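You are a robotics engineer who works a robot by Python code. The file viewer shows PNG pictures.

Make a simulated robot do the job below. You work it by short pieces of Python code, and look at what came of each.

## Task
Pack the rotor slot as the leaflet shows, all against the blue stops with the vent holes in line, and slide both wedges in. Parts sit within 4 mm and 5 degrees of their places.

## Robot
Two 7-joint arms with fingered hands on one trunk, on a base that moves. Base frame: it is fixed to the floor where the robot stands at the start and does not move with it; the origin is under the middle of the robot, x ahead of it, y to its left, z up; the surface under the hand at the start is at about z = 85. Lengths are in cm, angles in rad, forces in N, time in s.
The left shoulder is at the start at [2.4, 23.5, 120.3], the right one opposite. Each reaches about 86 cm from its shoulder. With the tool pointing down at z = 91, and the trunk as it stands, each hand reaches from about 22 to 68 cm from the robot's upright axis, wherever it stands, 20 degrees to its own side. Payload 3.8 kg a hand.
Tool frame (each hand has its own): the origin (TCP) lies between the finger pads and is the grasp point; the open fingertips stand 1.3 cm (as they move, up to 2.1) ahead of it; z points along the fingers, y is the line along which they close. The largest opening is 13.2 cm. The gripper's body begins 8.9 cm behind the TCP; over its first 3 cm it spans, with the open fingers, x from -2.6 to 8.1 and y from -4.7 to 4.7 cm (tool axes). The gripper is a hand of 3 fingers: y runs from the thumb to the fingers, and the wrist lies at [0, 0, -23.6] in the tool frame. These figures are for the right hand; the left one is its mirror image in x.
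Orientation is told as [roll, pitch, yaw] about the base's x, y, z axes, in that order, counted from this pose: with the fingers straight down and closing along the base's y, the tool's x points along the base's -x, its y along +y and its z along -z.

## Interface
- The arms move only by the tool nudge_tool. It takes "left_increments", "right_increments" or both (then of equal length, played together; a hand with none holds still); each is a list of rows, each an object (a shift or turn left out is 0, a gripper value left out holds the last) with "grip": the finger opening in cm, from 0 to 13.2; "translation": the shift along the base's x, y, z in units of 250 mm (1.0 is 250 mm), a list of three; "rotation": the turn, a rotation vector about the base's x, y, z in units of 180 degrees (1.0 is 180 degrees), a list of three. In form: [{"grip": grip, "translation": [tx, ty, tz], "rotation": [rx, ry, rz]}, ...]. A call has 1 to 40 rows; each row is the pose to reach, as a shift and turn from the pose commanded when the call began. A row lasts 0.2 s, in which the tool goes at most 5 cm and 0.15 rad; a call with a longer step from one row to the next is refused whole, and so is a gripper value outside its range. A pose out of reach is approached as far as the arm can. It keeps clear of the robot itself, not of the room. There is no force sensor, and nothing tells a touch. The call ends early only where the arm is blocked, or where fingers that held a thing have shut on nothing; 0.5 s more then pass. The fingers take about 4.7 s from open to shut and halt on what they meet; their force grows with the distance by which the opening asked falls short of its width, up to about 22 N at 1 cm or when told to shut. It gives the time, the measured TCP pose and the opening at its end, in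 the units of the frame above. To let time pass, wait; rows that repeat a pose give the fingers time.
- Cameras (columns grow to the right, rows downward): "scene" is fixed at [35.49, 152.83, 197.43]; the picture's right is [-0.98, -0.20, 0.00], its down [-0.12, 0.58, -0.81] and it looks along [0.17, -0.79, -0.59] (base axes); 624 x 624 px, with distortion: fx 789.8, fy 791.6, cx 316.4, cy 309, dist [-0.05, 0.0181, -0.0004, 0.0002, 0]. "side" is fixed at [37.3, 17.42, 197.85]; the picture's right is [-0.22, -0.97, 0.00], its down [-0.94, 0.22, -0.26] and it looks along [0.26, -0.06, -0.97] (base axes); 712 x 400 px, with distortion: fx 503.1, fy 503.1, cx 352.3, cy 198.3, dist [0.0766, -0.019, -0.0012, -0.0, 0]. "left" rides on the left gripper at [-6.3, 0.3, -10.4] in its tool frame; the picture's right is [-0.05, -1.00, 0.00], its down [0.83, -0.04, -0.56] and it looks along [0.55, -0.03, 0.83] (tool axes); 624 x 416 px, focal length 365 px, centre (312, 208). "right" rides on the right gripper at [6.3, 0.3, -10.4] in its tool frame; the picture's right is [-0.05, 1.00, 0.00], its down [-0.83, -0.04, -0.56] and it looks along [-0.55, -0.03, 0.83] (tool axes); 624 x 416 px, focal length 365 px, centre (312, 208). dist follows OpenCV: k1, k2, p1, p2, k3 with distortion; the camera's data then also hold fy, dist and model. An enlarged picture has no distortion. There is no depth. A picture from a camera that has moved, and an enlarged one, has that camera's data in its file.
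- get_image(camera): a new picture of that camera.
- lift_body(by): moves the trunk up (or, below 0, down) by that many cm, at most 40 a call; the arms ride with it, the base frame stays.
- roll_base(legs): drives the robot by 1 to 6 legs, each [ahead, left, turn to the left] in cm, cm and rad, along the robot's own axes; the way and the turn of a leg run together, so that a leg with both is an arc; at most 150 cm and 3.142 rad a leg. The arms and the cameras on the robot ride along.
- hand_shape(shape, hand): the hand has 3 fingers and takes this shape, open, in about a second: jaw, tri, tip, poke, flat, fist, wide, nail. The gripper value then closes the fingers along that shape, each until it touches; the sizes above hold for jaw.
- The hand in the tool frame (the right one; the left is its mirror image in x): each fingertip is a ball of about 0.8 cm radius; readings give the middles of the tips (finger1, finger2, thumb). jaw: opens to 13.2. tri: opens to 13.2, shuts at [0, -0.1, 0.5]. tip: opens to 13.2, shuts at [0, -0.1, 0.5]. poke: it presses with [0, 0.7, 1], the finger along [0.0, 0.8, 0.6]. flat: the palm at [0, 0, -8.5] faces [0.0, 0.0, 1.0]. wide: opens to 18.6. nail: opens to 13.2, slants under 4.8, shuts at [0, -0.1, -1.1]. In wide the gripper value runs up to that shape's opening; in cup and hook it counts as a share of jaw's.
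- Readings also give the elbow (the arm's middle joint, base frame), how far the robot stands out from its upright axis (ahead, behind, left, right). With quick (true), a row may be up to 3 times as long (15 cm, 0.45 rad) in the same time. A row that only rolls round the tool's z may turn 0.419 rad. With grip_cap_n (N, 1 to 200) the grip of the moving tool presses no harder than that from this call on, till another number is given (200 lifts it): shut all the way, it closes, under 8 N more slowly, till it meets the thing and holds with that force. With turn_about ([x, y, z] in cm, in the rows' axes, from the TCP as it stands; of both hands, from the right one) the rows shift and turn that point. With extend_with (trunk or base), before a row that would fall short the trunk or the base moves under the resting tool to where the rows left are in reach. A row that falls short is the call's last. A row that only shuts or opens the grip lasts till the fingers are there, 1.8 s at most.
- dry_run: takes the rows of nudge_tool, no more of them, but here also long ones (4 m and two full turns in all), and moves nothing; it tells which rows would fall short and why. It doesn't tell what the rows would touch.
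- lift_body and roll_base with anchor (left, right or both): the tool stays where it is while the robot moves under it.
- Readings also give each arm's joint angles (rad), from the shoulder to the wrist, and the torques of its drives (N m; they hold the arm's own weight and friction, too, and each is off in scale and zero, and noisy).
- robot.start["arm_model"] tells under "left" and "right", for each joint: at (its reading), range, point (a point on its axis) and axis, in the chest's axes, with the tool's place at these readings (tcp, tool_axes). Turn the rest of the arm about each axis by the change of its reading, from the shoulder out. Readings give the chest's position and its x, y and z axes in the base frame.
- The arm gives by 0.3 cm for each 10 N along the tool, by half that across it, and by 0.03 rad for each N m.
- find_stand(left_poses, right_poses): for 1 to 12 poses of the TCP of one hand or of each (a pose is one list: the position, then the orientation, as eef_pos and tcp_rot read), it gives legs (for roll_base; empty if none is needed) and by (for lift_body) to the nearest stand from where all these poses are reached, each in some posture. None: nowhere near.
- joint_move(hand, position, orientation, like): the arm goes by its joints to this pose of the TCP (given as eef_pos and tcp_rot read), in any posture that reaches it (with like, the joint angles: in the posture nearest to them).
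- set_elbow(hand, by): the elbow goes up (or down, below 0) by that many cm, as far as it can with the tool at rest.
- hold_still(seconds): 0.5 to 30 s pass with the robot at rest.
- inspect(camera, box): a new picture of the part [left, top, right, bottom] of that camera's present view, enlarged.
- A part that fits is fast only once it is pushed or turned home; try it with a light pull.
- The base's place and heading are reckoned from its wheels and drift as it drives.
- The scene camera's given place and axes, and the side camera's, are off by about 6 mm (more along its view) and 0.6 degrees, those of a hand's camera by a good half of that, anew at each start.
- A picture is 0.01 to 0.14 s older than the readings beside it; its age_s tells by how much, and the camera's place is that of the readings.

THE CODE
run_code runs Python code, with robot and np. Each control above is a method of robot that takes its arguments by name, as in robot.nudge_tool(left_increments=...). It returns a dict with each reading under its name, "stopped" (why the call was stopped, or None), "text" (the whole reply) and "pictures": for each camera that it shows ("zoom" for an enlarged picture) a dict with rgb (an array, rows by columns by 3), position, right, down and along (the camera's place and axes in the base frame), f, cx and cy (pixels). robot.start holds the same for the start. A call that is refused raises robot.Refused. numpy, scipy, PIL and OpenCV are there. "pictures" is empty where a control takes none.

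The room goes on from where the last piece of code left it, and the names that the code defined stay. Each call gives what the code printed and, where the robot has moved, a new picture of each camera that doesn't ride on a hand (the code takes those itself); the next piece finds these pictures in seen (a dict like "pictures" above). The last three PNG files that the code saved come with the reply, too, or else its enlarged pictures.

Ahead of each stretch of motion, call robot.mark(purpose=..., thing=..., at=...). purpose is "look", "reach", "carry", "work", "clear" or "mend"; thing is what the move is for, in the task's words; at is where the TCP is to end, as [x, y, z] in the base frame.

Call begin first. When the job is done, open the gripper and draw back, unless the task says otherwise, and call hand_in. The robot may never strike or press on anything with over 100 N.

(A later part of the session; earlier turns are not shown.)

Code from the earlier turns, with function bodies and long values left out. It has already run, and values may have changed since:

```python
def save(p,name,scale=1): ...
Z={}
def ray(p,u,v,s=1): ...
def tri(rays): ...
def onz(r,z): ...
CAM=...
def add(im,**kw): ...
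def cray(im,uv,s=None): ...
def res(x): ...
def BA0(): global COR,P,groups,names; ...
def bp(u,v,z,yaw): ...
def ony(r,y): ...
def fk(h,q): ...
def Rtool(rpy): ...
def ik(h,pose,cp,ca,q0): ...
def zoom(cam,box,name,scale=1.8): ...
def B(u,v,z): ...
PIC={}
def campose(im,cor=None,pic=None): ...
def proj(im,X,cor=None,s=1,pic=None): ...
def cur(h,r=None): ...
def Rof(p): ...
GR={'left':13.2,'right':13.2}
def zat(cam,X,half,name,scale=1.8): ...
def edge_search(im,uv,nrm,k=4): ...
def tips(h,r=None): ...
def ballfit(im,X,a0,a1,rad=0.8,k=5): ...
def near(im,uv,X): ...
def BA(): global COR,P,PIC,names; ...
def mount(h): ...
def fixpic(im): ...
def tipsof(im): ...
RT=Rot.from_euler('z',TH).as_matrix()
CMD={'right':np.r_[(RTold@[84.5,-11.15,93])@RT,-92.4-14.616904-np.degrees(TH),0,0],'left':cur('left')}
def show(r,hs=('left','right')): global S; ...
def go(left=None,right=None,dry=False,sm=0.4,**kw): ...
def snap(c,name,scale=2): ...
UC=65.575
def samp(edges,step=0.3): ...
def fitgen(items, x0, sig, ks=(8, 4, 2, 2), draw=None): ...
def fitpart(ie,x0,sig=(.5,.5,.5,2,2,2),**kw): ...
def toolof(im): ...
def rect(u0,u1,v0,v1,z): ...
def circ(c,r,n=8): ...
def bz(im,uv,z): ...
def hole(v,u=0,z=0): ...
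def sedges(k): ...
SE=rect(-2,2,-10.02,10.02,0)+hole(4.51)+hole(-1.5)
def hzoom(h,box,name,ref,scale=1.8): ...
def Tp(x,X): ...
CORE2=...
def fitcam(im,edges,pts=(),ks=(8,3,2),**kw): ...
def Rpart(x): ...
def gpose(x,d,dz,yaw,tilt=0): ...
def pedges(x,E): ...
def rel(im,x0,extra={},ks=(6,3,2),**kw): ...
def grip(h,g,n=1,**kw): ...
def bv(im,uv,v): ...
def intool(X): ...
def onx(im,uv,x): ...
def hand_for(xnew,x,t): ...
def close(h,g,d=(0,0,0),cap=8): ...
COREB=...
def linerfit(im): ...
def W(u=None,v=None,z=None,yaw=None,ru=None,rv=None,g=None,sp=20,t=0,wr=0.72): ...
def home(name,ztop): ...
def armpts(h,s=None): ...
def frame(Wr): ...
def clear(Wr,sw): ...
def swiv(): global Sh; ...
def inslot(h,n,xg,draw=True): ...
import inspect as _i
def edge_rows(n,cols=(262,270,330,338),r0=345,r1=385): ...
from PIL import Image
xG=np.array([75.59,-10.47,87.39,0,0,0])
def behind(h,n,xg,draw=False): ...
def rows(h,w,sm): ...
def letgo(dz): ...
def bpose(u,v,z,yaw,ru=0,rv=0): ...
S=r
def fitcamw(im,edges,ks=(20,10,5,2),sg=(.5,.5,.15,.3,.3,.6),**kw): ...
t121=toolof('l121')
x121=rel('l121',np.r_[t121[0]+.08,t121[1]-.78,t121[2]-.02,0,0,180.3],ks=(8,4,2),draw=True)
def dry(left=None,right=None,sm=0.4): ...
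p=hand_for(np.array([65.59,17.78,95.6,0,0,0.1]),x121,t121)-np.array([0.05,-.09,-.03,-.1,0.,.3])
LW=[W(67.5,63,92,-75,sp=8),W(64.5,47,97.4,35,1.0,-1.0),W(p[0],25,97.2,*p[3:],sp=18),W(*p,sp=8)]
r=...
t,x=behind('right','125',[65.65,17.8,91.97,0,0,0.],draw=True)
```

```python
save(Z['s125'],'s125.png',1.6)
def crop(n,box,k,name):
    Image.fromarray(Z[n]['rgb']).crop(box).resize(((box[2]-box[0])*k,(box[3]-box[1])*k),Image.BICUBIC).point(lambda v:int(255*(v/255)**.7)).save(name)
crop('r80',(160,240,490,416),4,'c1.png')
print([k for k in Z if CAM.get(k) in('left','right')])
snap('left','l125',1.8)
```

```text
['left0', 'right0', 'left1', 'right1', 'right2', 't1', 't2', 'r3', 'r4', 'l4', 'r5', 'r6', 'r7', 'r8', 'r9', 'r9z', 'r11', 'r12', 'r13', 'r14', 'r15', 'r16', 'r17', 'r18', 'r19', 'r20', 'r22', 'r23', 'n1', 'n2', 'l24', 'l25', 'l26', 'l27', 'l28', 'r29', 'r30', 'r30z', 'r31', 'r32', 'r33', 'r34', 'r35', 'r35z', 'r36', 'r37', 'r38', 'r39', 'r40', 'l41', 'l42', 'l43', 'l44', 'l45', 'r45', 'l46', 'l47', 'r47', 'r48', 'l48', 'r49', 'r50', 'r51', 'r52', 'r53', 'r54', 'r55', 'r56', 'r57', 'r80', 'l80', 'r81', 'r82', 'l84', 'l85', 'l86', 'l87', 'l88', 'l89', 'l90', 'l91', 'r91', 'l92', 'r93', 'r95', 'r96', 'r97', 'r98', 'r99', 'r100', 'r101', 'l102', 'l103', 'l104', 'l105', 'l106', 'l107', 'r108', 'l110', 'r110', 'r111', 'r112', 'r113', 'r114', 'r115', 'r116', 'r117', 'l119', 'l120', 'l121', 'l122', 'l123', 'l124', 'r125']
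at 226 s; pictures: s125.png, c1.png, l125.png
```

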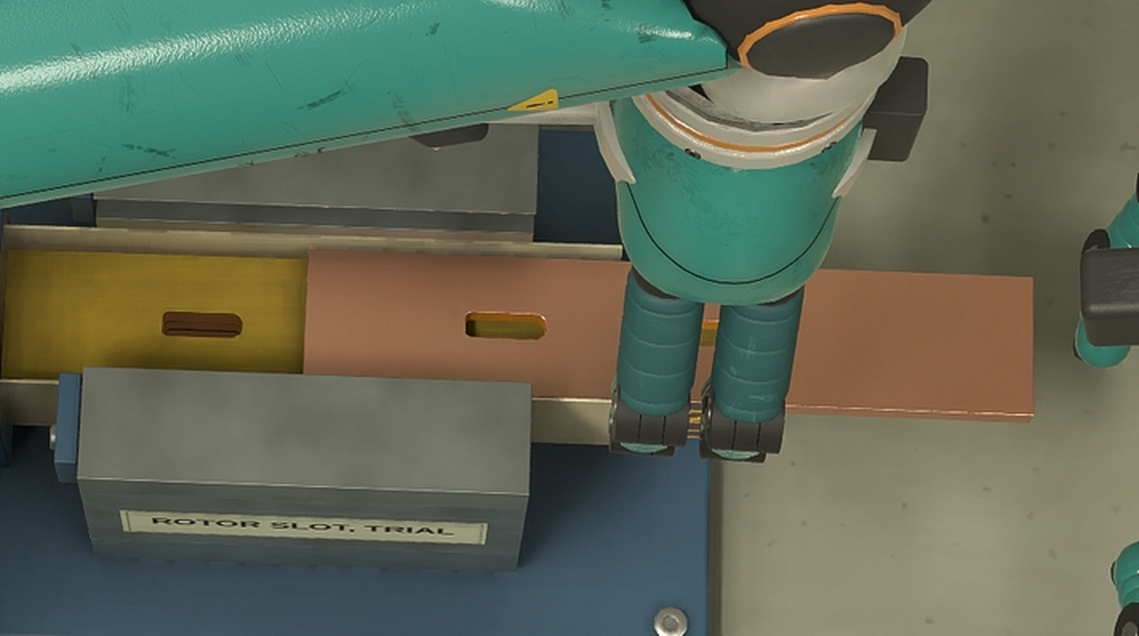

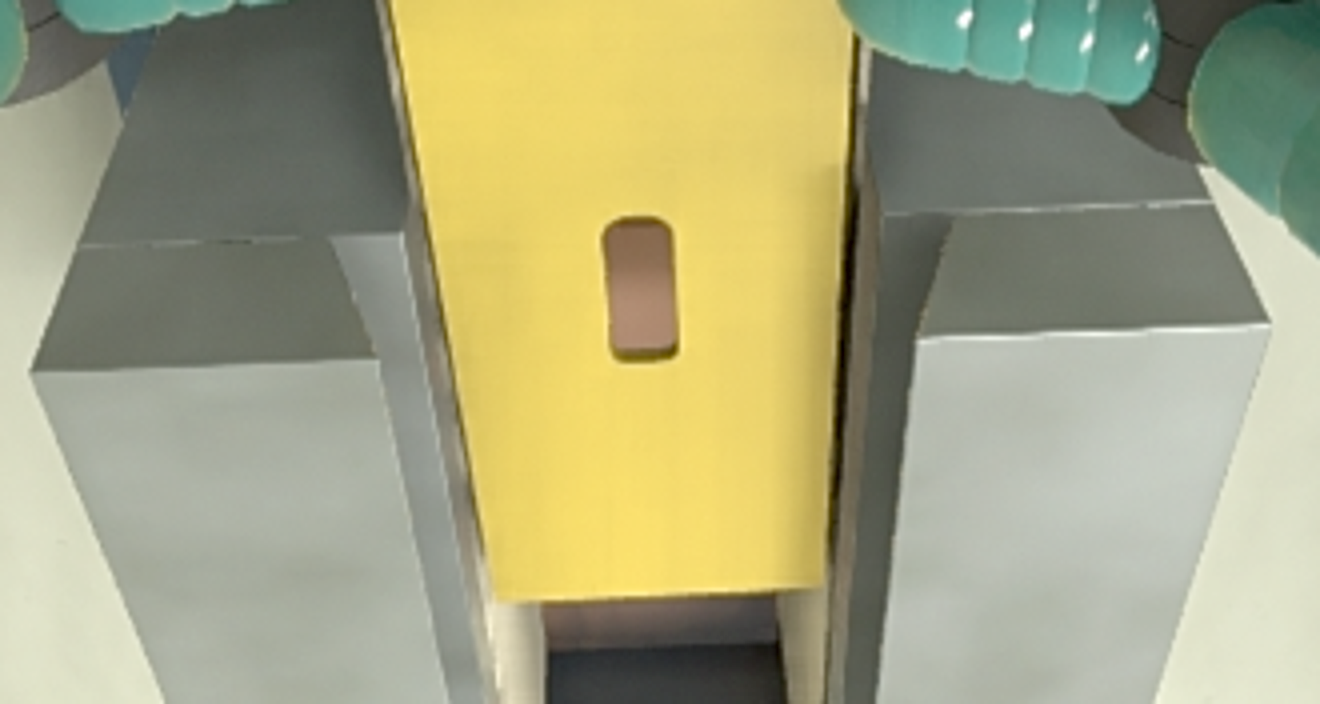

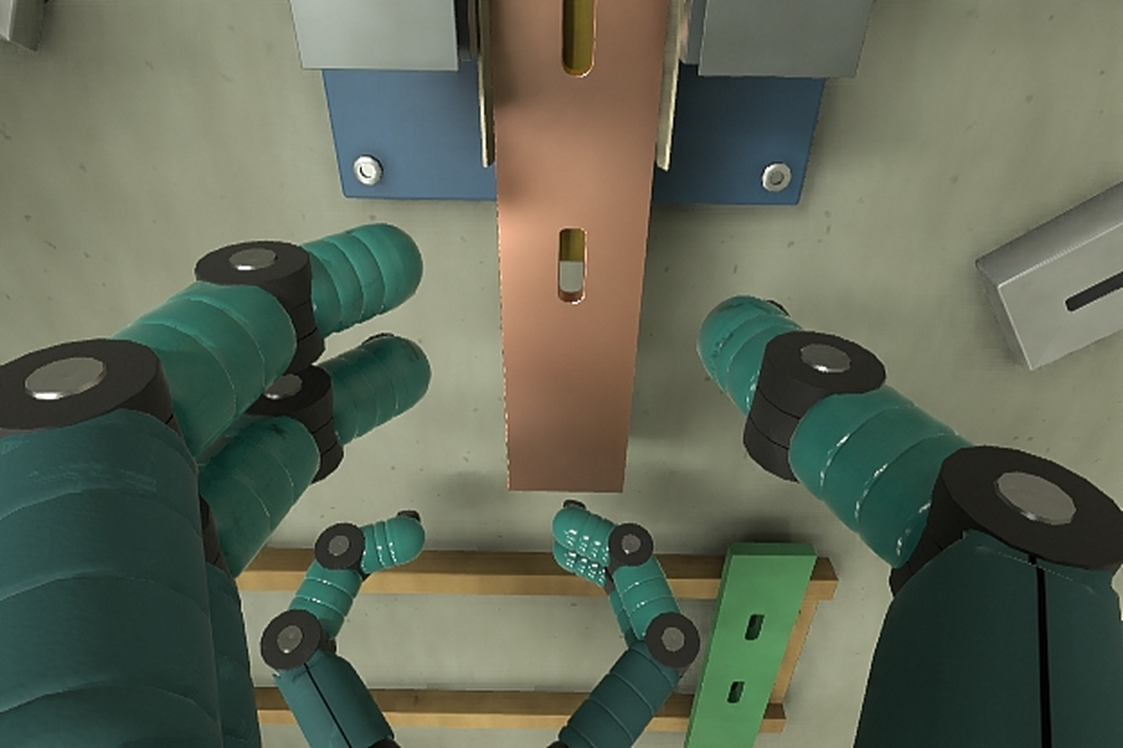

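```python
zat('side',(46.9,24.4,86),32,'wB',1.4);zat('side',(85.26,13.08,86),32,'wA',0)
Image.fromarray(np.hstack([Z[n]['rgb'] for n in('r9z','r30z','r35z')])).save('c2.png')
hzoom('left',[520,90,624,215],'l125z','l125',1.5)
for yw in(59.3,-120.7):
    try: dry(left=[W(60,24,99,yw),W(46.92,24.39,93,yw),W(z=86.4)])
    except AssertionError as e: pass
```

```text
11 every row is in reach
33 every row is in reach
at 226 s; pictures: scene, side, wB.png, c2.png, l125z.png
```

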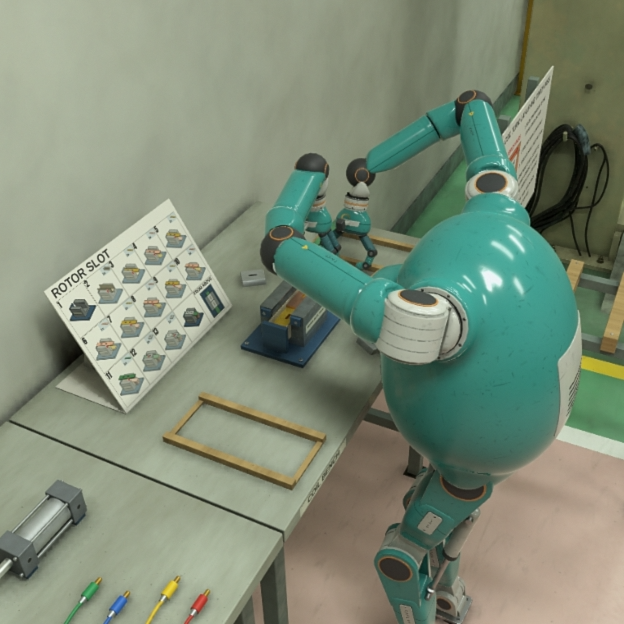

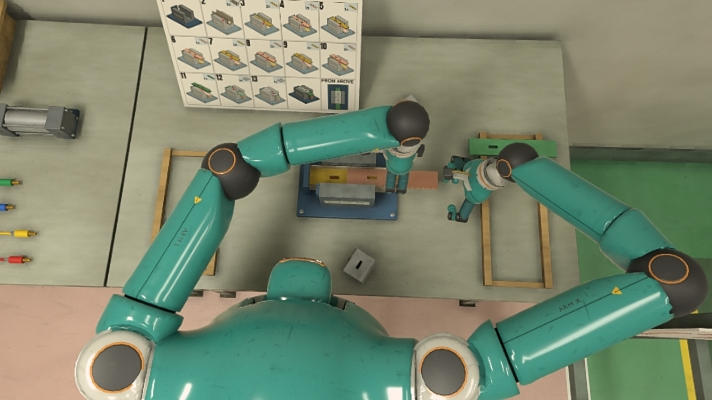

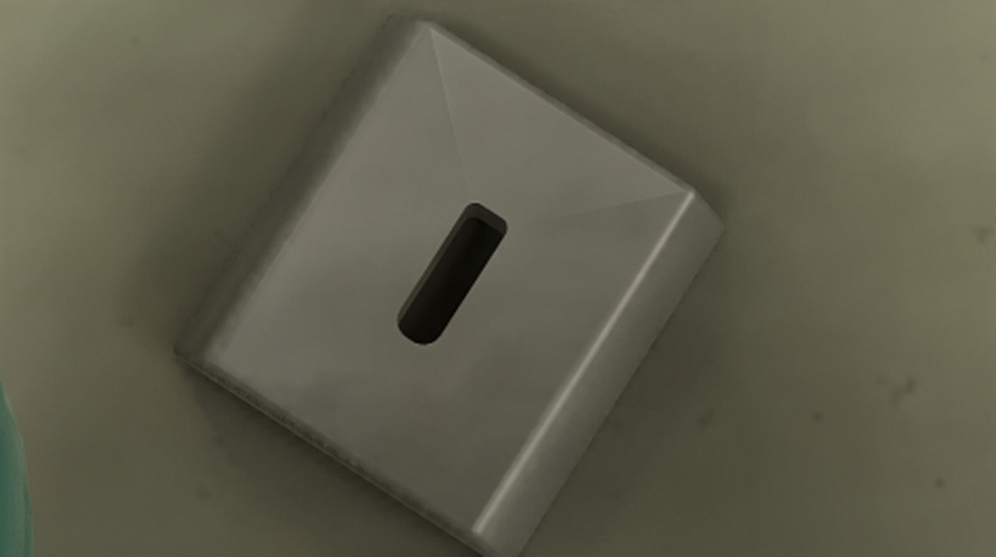

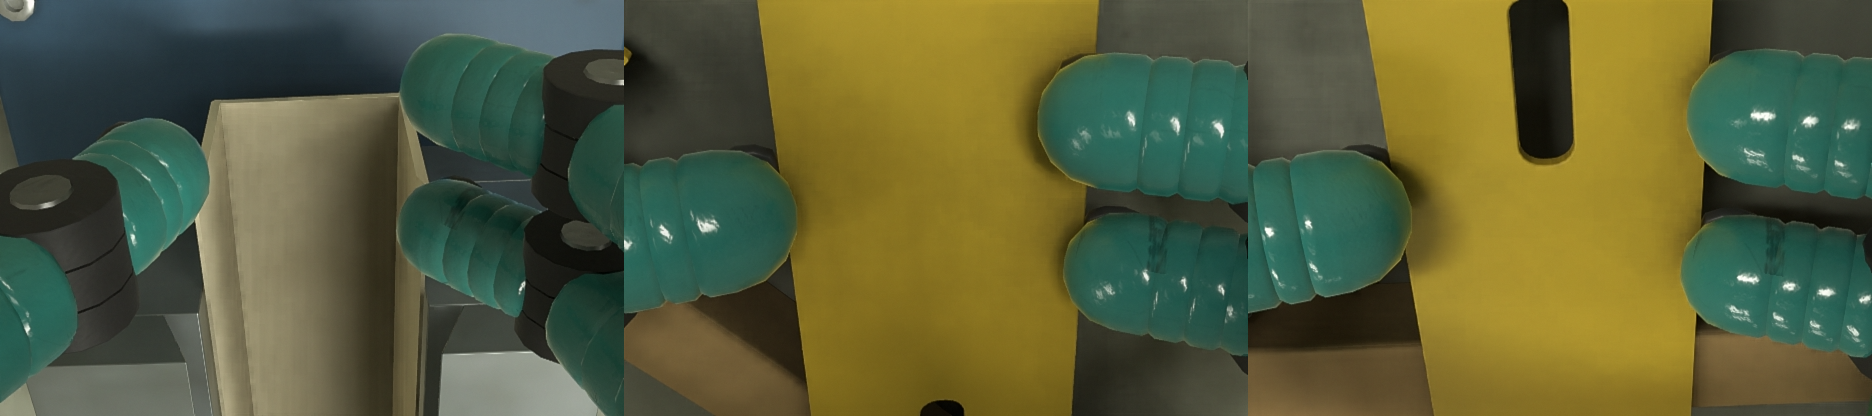

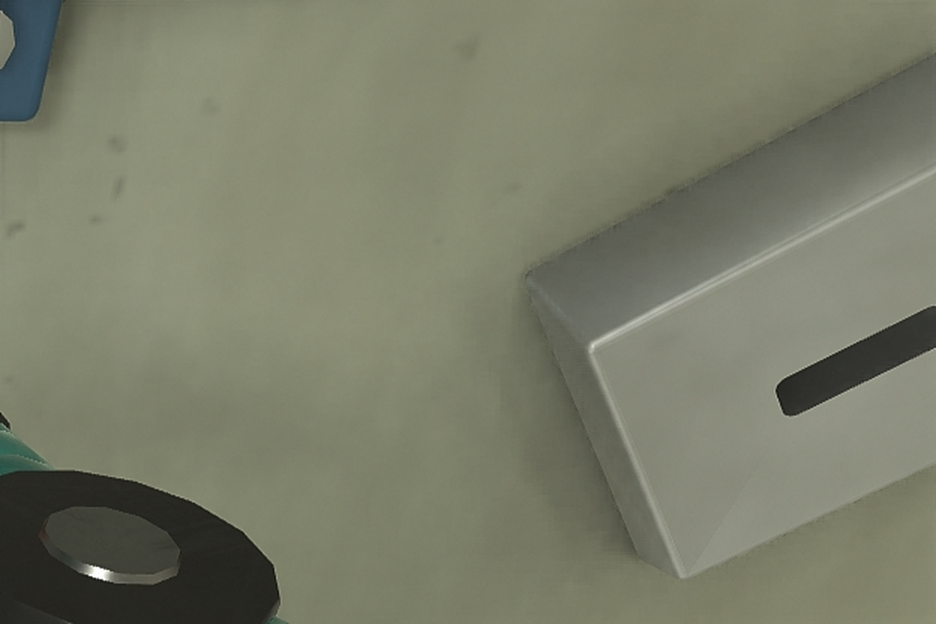

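```python
robot.mark(purpose='work',thing='push copper bar 4 against the blue stop',at=B(62.6,14.75,90.15))
LW=[W(58,24,99,72,g=7.3,sp=16),W(47.6,24.4,93.5,59.3,sp=16),W(46.92,24.39,89.3,sp=8)]
RW=[W(62.55,5.4,90.17,t=0.8),W(62.55,13.7,sp=5),W(v=14.75,sp=2.5)]
dry(left=LW,right=RW)
go(left=LW,right=RW)
x=home('s126',91.97);print(linerfit('s126'));snap('left','l126',1.8)
```

```text
17 every row is in reach
t 230.0 stopped None
left cmd [46.92 24.39 89.3  59.3   0.    0.  ] err [-0.08  0.03  0.03  0.11 -0.13  0.01] w 7.34 el [ 57.92  52.43 112.16] 
   q [ 1.51  0.17 -1.33  1.93 -1.8   1.61  1.51] tq [11.52, 2.79, 5.58, 2.3, -0.06, -0.1, 0.04] tips [[-1.14, 4.52, 0.52], [1.21, 4.31, 0.49], [0.0, -4.48, 0.52]]
right cmd [ 62.55  14.75  90.17 -90.    20.     0.  ] err [ 0.05 -0.21  0.   -0.02  0.11 -0.01] w 4.88 el [ 46.19 -13.87 126.65] 
   q [ 1.69  1.37 -1.85  2.08  1.85 -0.79  0.85] tq [13.64, 2.64, 6.2, 1.81, 0.36, 0.86, 0.14] tips [[1.16, 3.2, -1.09], [-1.17, 3.17, -0.94], [-0.03, -3.29, -1.24]]
 fit [('s126', 128, 0.24, 0.9)] sd [0.01 0.01 0.03 0.1  0.1  0.06]
top part [65.6  26.12 91.97 -0.01 -0.02  0.01]
 fit [('s126', 54, 0.07, 0.96)] sd [0.01 0.08]
[65.58  0.11]
at 230 s; pictures: scene, side, ov_s126.png, l126.png
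```

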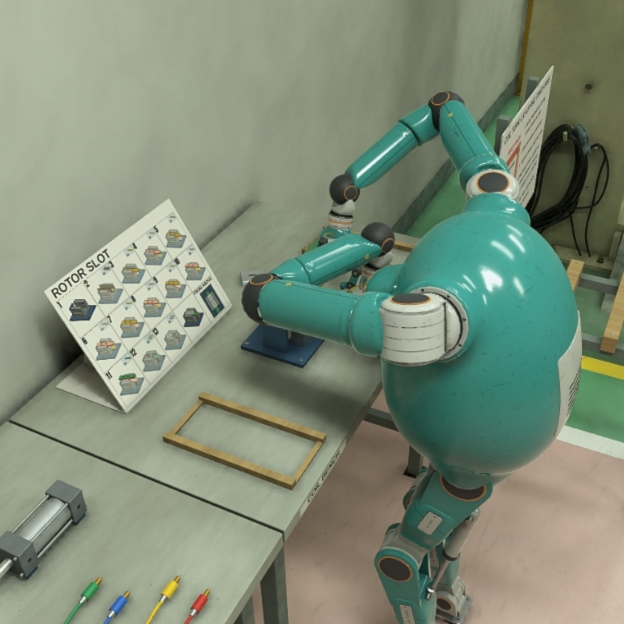

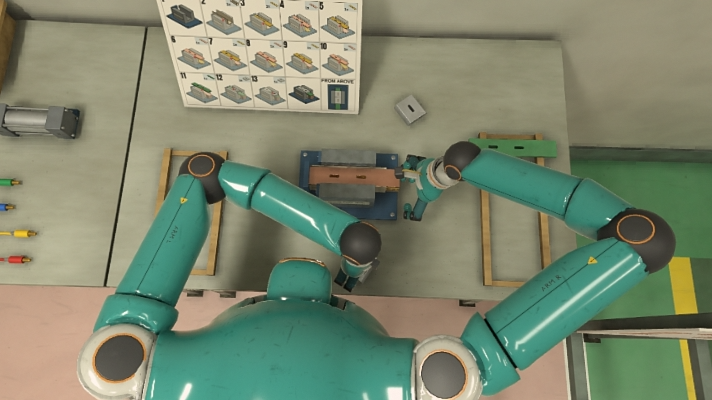

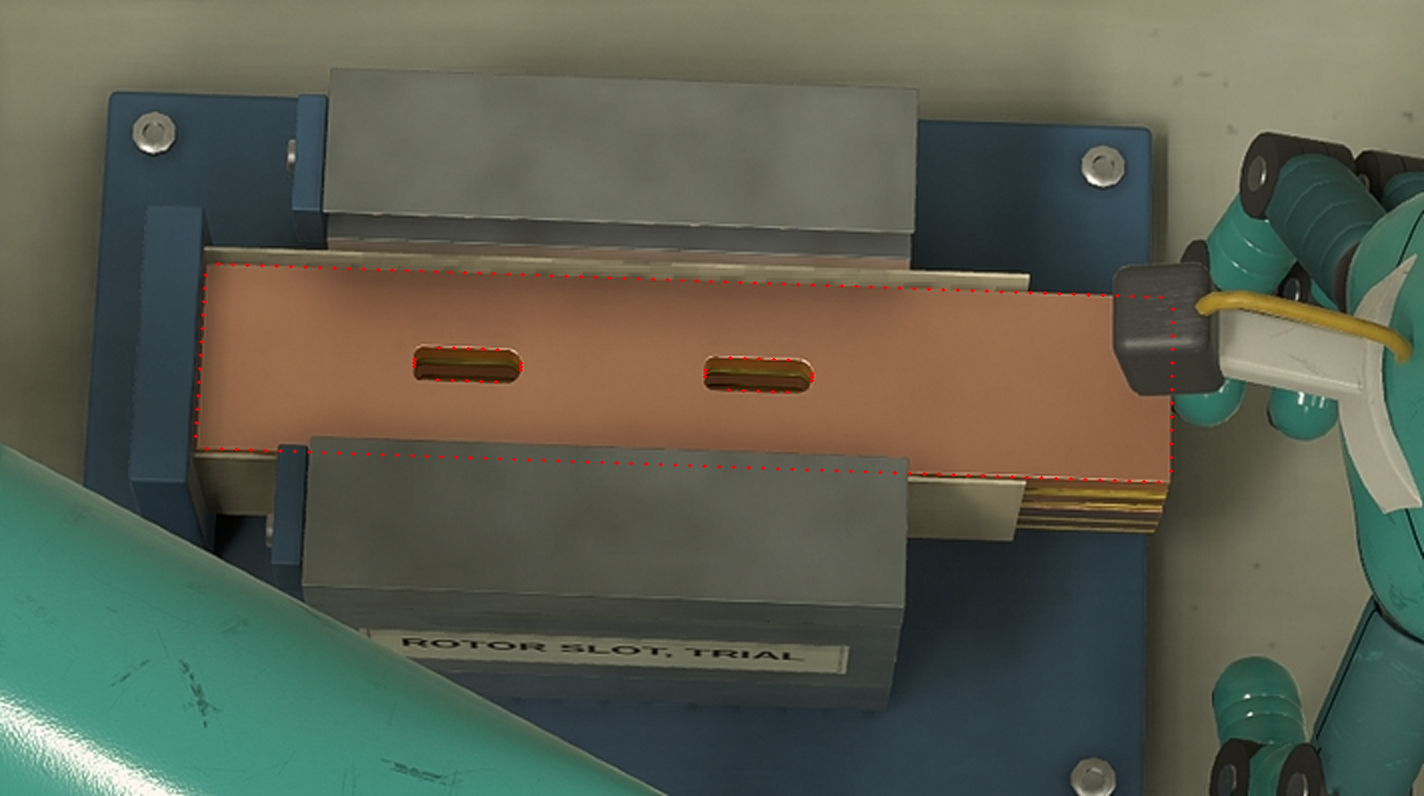

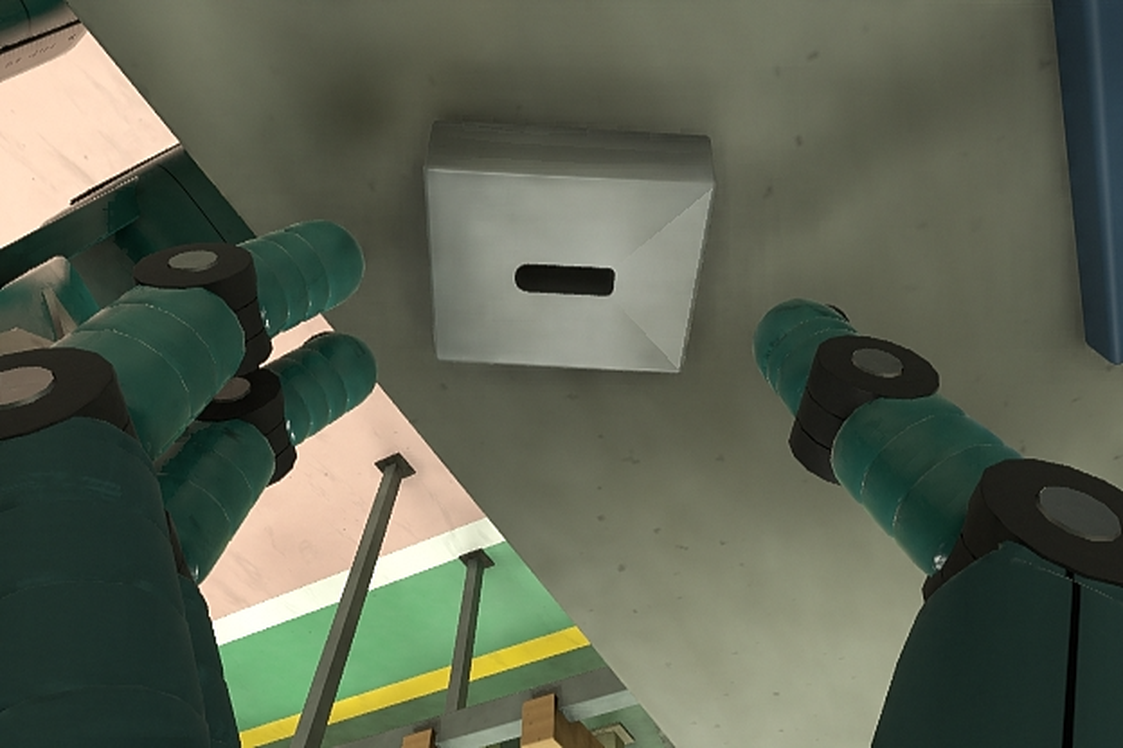

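```python
hzoom('left',[200,55,440,215],'l126z','l126',2)
zoom('side',[178,72,358,116],'leaf',2)
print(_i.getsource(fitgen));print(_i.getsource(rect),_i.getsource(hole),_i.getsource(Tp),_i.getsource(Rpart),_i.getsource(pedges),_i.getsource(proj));print(CORE2,COREB)
```

```text
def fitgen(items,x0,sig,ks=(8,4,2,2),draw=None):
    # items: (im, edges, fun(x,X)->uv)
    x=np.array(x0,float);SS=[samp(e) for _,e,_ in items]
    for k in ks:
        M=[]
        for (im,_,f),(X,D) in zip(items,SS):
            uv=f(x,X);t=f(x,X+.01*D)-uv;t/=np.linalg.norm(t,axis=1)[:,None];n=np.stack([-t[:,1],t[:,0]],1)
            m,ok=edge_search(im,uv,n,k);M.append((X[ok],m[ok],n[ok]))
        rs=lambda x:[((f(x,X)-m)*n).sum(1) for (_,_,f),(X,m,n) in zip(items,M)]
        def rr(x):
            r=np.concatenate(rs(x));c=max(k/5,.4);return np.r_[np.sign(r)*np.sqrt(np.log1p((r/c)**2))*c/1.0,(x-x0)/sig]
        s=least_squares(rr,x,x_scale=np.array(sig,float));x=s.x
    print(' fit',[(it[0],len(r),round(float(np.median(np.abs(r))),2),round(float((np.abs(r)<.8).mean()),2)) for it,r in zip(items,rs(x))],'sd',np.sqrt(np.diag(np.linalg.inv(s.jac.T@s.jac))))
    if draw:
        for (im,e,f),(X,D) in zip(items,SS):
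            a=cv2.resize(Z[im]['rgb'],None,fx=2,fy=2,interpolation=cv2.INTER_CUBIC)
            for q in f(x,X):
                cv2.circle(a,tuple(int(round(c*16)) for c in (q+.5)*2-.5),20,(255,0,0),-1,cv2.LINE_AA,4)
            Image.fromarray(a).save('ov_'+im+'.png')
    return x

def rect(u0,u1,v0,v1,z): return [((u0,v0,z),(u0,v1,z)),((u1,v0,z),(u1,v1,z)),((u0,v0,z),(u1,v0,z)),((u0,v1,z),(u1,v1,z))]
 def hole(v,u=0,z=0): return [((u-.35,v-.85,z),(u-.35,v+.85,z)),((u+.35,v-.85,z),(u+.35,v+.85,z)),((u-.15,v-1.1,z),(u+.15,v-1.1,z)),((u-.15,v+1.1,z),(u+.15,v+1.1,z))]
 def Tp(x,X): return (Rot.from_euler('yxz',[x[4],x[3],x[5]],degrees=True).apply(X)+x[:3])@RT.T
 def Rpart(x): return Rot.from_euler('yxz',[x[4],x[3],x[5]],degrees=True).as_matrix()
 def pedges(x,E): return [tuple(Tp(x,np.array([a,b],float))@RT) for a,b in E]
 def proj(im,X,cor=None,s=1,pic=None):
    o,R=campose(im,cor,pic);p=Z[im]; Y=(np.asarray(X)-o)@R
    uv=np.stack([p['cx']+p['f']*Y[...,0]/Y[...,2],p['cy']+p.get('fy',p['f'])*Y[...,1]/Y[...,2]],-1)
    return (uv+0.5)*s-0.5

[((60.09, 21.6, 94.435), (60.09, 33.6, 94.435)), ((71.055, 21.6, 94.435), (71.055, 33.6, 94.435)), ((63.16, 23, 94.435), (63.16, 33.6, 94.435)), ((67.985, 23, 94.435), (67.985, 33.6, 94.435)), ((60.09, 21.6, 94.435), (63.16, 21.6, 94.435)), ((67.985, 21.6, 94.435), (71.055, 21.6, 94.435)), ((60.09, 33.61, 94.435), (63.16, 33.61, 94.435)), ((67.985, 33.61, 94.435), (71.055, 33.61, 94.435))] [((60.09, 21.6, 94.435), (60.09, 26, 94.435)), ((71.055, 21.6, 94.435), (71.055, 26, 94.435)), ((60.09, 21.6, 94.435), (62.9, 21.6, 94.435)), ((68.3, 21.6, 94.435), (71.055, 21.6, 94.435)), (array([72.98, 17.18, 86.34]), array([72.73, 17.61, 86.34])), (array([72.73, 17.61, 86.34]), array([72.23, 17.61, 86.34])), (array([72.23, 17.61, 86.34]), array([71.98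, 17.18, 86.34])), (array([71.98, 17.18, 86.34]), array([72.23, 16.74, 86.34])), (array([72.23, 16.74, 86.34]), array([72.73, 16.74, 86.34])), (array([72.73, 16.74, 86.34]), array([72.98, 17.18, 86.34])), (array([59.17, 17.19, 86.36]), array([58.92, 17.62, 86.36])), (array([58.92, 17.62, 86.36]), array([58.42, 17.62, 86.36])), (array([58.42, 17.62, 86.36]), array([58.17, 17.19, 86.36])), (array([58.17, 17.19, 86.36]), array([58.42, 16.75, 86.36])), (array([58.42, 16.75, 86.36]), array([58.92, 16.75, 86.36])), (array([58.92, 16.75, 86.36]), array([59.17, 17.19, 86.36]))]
at 230 s; pictures: l126z.png, leaf.png
```

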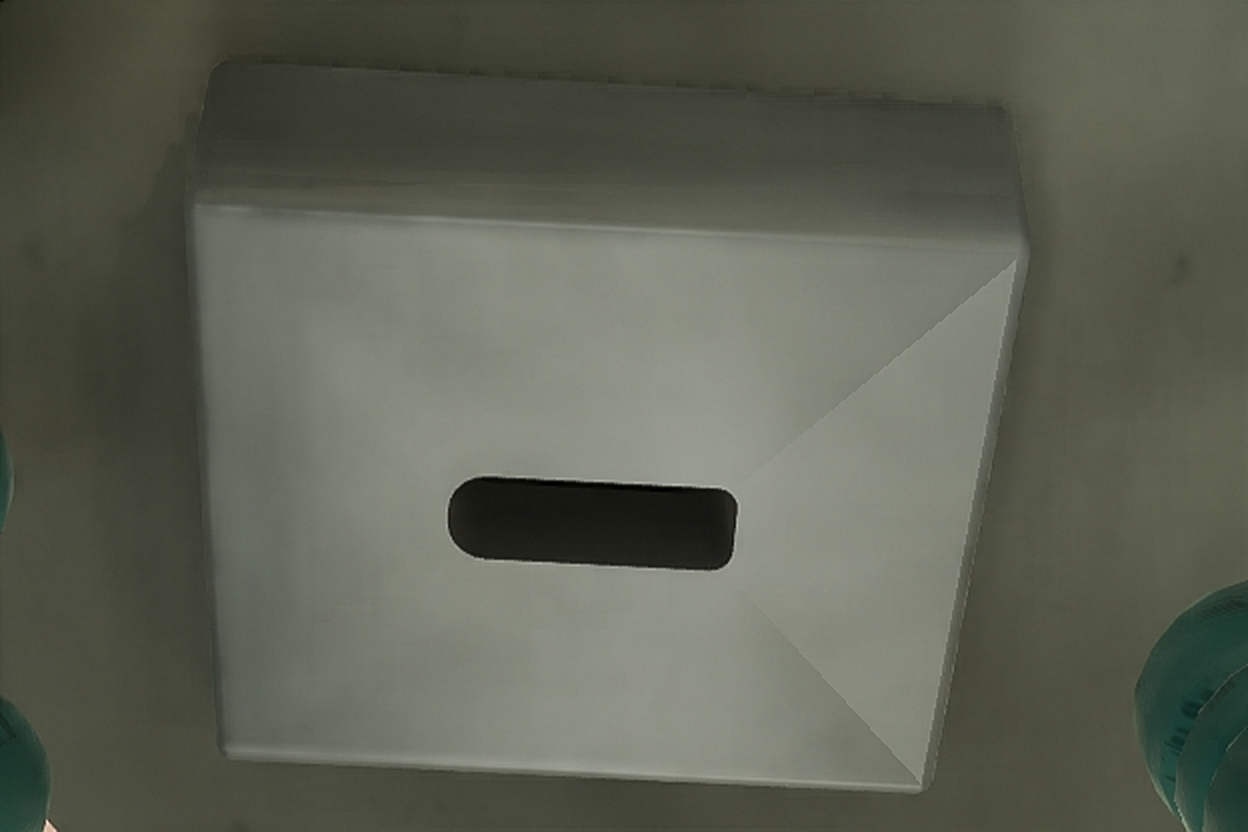

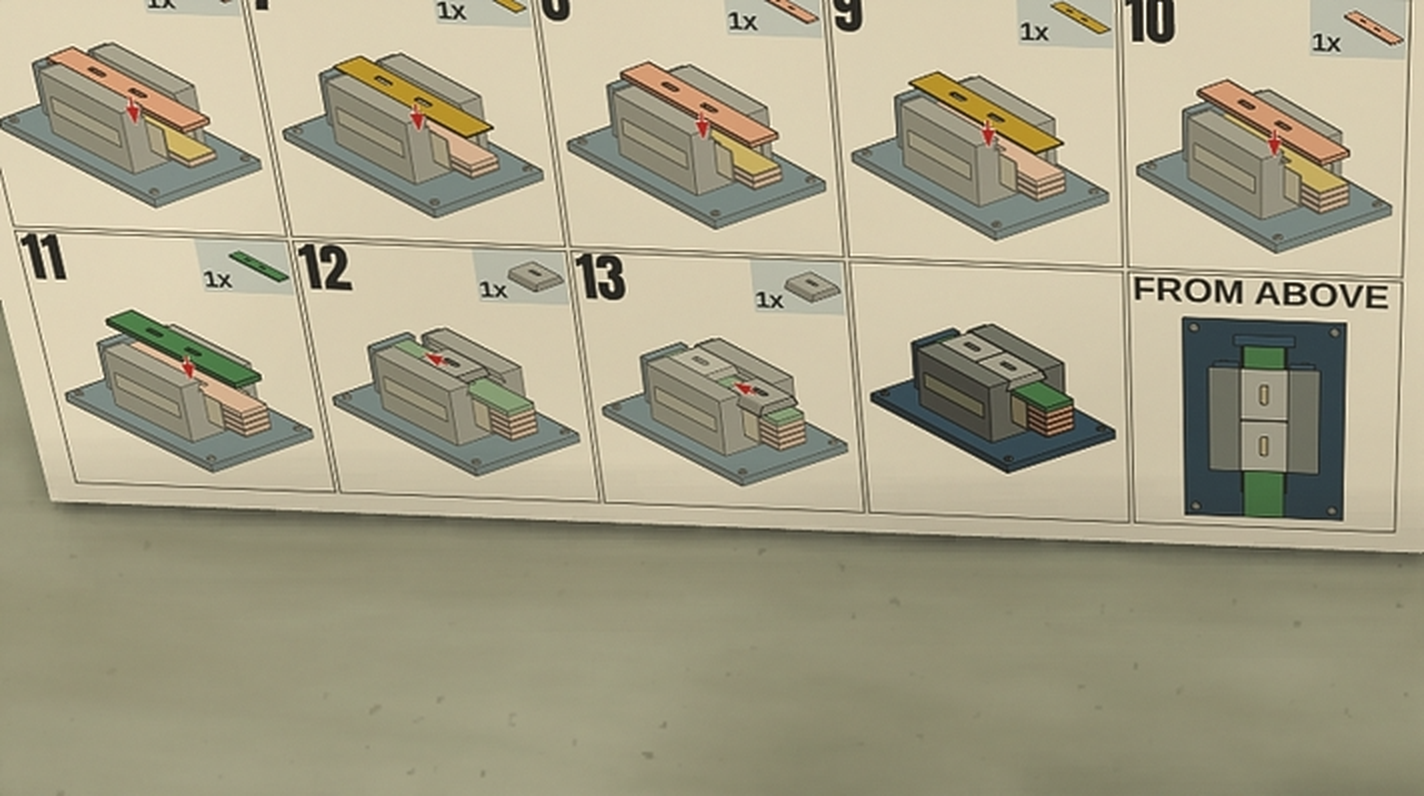

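```python
robot.mark(purpose='reach',thing='green top strip',at=B(75.55,-11.45,86.0))
RW=[W(63.5,11,90.6,-90,15,0,sp=12),W(75.2,-10.5,90,-90,0,0),W(75.52,-11.4,88.2,sp=6)]
dry(right=RW);go(right=RW);swiv()
snap('right','r127',0);t=fitcam('r127',pedges(xG,SE),ks=(10,4,2));x=rel('r127',xG,sig=(.05,.05,.02,.1,.1,.2),draw=True)
```

```text
12 every row is in reach
t 232.7 stopped None
right cmd [ 75.52 -11.4   88.2  -90.     0.     0.  ] err [-0.02 -0.28  0.23 -0.02  0.29 -0.  ] w 4.88 el [ 47.79 -12.99 123.74] 
   q [ 1.57  1.28 -1.86  1.22  1.97 -1.12  0.15] tq [15.18, 6.16, 4.23, -0.7, -0.03, 0.12, 0.24] tips [[1.16, 3.2, -1.09], [-1.17, 3.17, -0.94], [-0.03, -3.29, -1.24]]
swivel 32.7 sign dist (array([ 48.01, -13.03, 123.89]), np.float64(19.1))
 fit [('r127', 127, 0.12, 0.99)] sd [0.05 0.03 0.03 0.14 0.26 0.06]
r127 pic [ 0.03  0.12 -0.06 -0.17  0.06  0.13] tool [ 75.48 -11.51  88.22 -89.9    0.1   -0.03] -cmd [-0.04 -0.11  0.02  0.1   0.1  -0.03]
 fit [('r127', 127, 0.12, 0.99)] sd [0.   0.02 0.01 0.08 0.1  0.06]
part [ 75.59 -10.47  87.39   0.02  -0.    -0.  ] balls in part frame [3.09 0.13 1.23] [ 3.06 -2.2   1.23] [-3.4  -1.07  1.21] rel rot [-89.9    0.07  -0.03]
at 233 s; pictures: scene, side, ov_r127.png
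```

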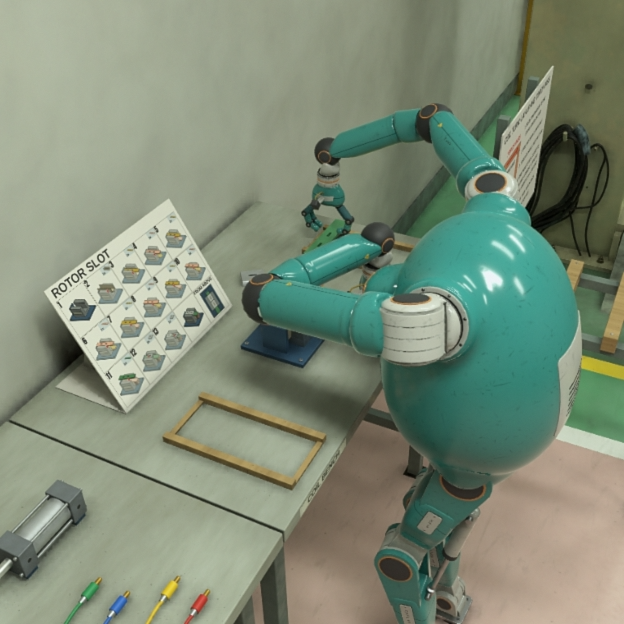

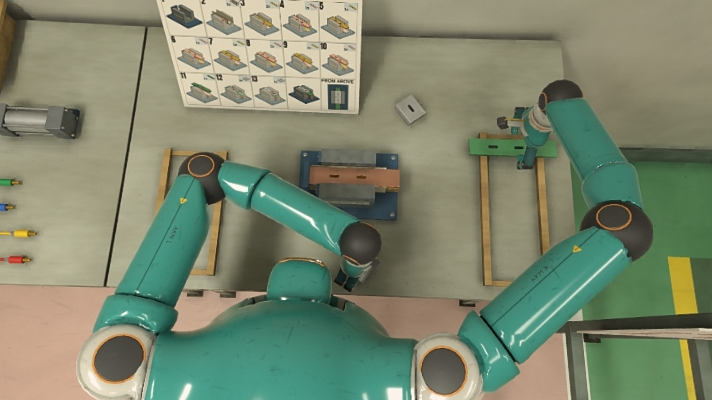

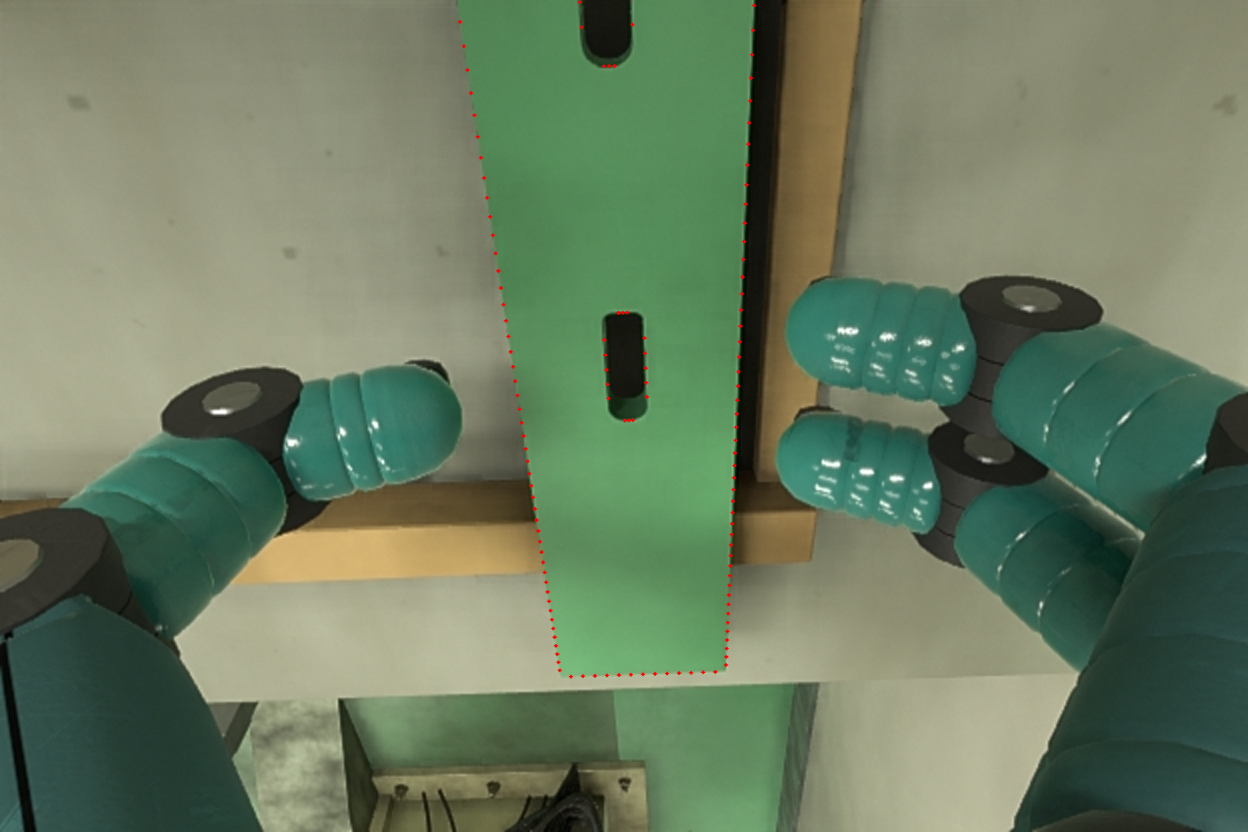

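```python
go(right=[W(75.54,-11.35,85.86,-90.1,sp=4)])
snap('right','r128',0);t=fitcam('r128',pedges(xG,SE),ks=(10,4,2))
dz=85.85-t[2];du=75.5-t[0];print(du,dz);assert abs(dz)<.25 and abs(du)<.25
close('right',2.4,d=(du,0,dz) if max(abs(dz),abs(du))>.1 else (0,0,0),cap=12)
robot.mark(purpose='carry',thing='green top strip',at=B(65.5,16.9,91.5))
assert 3.2<S['right_gripper_width']<3.9
snap('right','r129',0)
go(right=[W(z=87.6,sp=4)])
snap('right','r130',0);PIC['r130']=np.zeros(6);t130=toolof('r130');print(t130)
x130=rel('r130',np.r_[t130[0]+.1,t130[1]+1,t130[2]+1.52,-.7,0,0],ks=(8,4,2),draw=True)
```

```text
t 234.0 stopped None
right cmd [ 75.54 -11.35  85.86 -90.1    0.     0.  ] err [-0.03  0.    0.13  0.02  0.29 -0.  ] w 4.88 el [ 48.41 -12.36 122.46] 
   q [ 1.52  1.24 -1.85  1.2   1.96 -1.08  0.15] tq [15.03, 6.9, 4.95, -1.13, 0.06, 0.1, 0.19] tips [[1.16, 3.2, -1.09], [-1.17, 3.17, -0.94], [-0.03, -3.29, -1.24]]
 fit [('r128', 135, 0.14, 1.0)] sd [0.04 0.02 0.02 0.11 0.25 0.05]
r128 pic [ 0.01  0.07 -0.08 -0.14  0.06  0.14] tool [ 75.55 -11.26  85.89 -89.94   0.06  -0.03] -cmd [ 0.01  0.09  0.03  0.16  0.06 -0.03]
-0.05411372523009561 -0.0425257334179463
t 235.1 stopped None
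right cmd [ 75.54 -11.35  85.86 -90.1    0.     0.  ] err [-0.04 -0.01  0.12  0.02  0.29 -0.  ] w 3.56 el [ 48.41 -12.36 122.46] 
   q [ 1.52  1.24 -1.85  1.2   1.96 -1.08  0.15] tq [15.46, 6.93, 4.61, -1.32, 0.06, 0.04, 0.23] tips [[1.28, 2.51, -1.07], [-1.15, 2.5, -1.13], [0.02, -2.74, -1.23]]
t 236.4 stopped None
right cmd [ 75.54 -11.35  87.6  -90.1    0.     0.  ] err [-0.05 -0.08  0.03  0.02  0.17 -0.11] w 3.49 el [ 48.26 -13.33 123.36] 
   q [ 1.55  1.27 -1.84  1.22  1.95 -1.11  0.15] tq [15.52, 6.72, 5.35, -1.15, 0.11, 0.02, 0.24] tips [[1.28, 2.51, -1.07], [-1.15, 2.5, -1.13], [0.02, -2.74, -1.23]]
[ 75.51 -11.38  87.59 -90.07   0.17  -0.18]
 fit [('r130', 130, 0.15, 0.97)] sd [0.01 0.01 0.02 0.11 0.64 0.05]
part [ 75.52 -10.57  89.08  -1.22   0.07  -0.25] balls in part frame [ 2.5   0.5  -1.07] [ 2.49 -1.93 -1.13] [-2.75 -0.77 -1.14] rel rot [-89.83   1.39  -0.24]
at 236 s; pictures: scene, side, ov_r130.png
```

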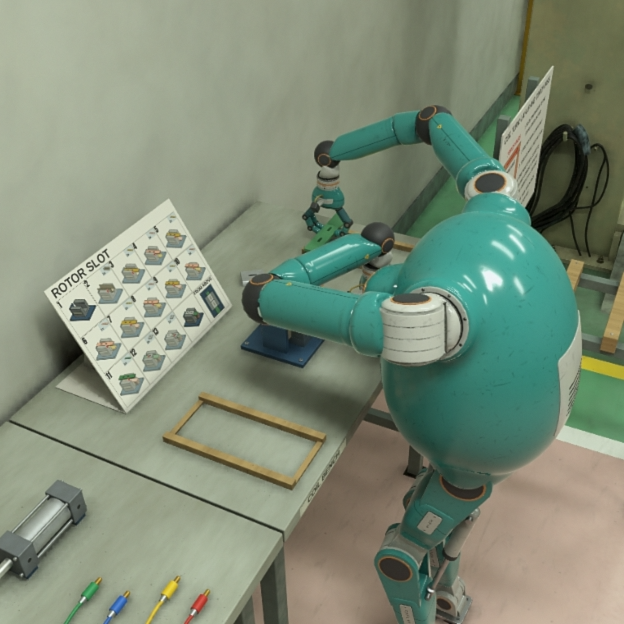

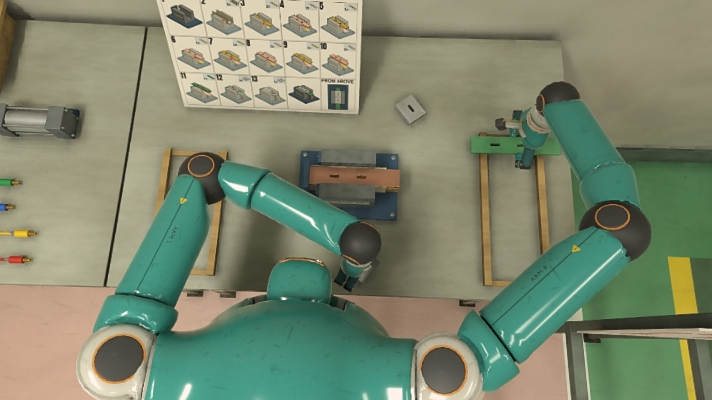

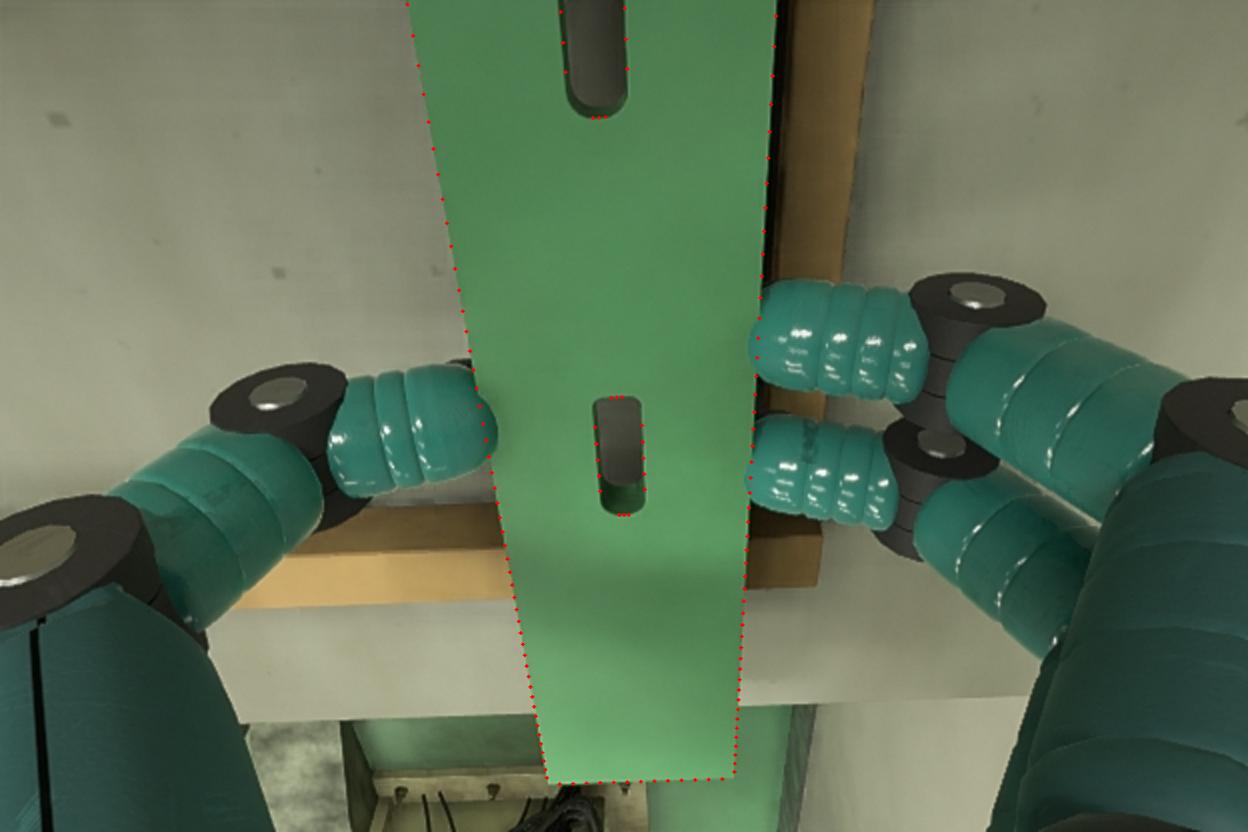

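```python
p=hand_for(np.array([65.59,17.78,93.6,0,0,0.1]),x130,t130)-np.array([0.0,.1,-.07,.25,.1,-.1]);print(p)
RW=[W(74.5,-9.5,90,sp=10),W(65.9,5.5,92.6,*p[3:]),W(p[0],9,92.55,sp=12),W(p[0],15.8,92.5,sp=12),W(*p,sp=5)]
dry(right=RW);go(right=RW)
ENV=[]
t,x=inslot('right','131',[65.6,17.8,93.6,0,0,0.1])
```

```text
[ 65.58  16.91  92.16 -89.98   1.29  -0.14]
14 every row is in reach
t 239.6 stopped None
right cmd [ 65.58  16.91  92.16 -89.98   1.29  -0.14] err [-0.02 -0.04  0.02 -0.1   0.08 -0.03] w 3.49 el [ 52.34  -6.78 128.92] 
   q [ 1.86  1.1  -1.86  1.98  1.74 -1.07  1.16] tq [14.47, 3.83, 5.28, -0.02, -0.1, 0.13, 0.22] tips [[1.28, 2.51, -1.07], [-1.15, 2.5, -1.13], [0.02, -2.74, -1.23]]
 fit [('r131', 57, 0.23, 0.77)] sd [0.03 0.02 0.02 0.11 0.13 0.06]
r131 pic [-0.09  0.1   0.02  0.1   0.03  0.17] tool [ 65.46  17.05  92.12 -89.95   1.44  -0.08] -cmd [-0.12  0.15 -0.03  0.03  0.15  0.06]
 fit [('r131', 130, 0.19, 0.96), ('s131', 154, 0.27, 0.81)] sd [0.   0.01 0.01 0.09 0.4  0.04]
part [65.48 17.82 93.66  0.19  0.03 -0.1 ] balls in part frame [ 2.49  0.5  -1.1 ] [ 2.49 -1.93 -1.15] [-2.75 -0.77 -1.15] rel rot [-89.85   1.26  -0.1 ]
at 240 s; pictures: scene, side, ov_r131.png, ov_s131.png
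```

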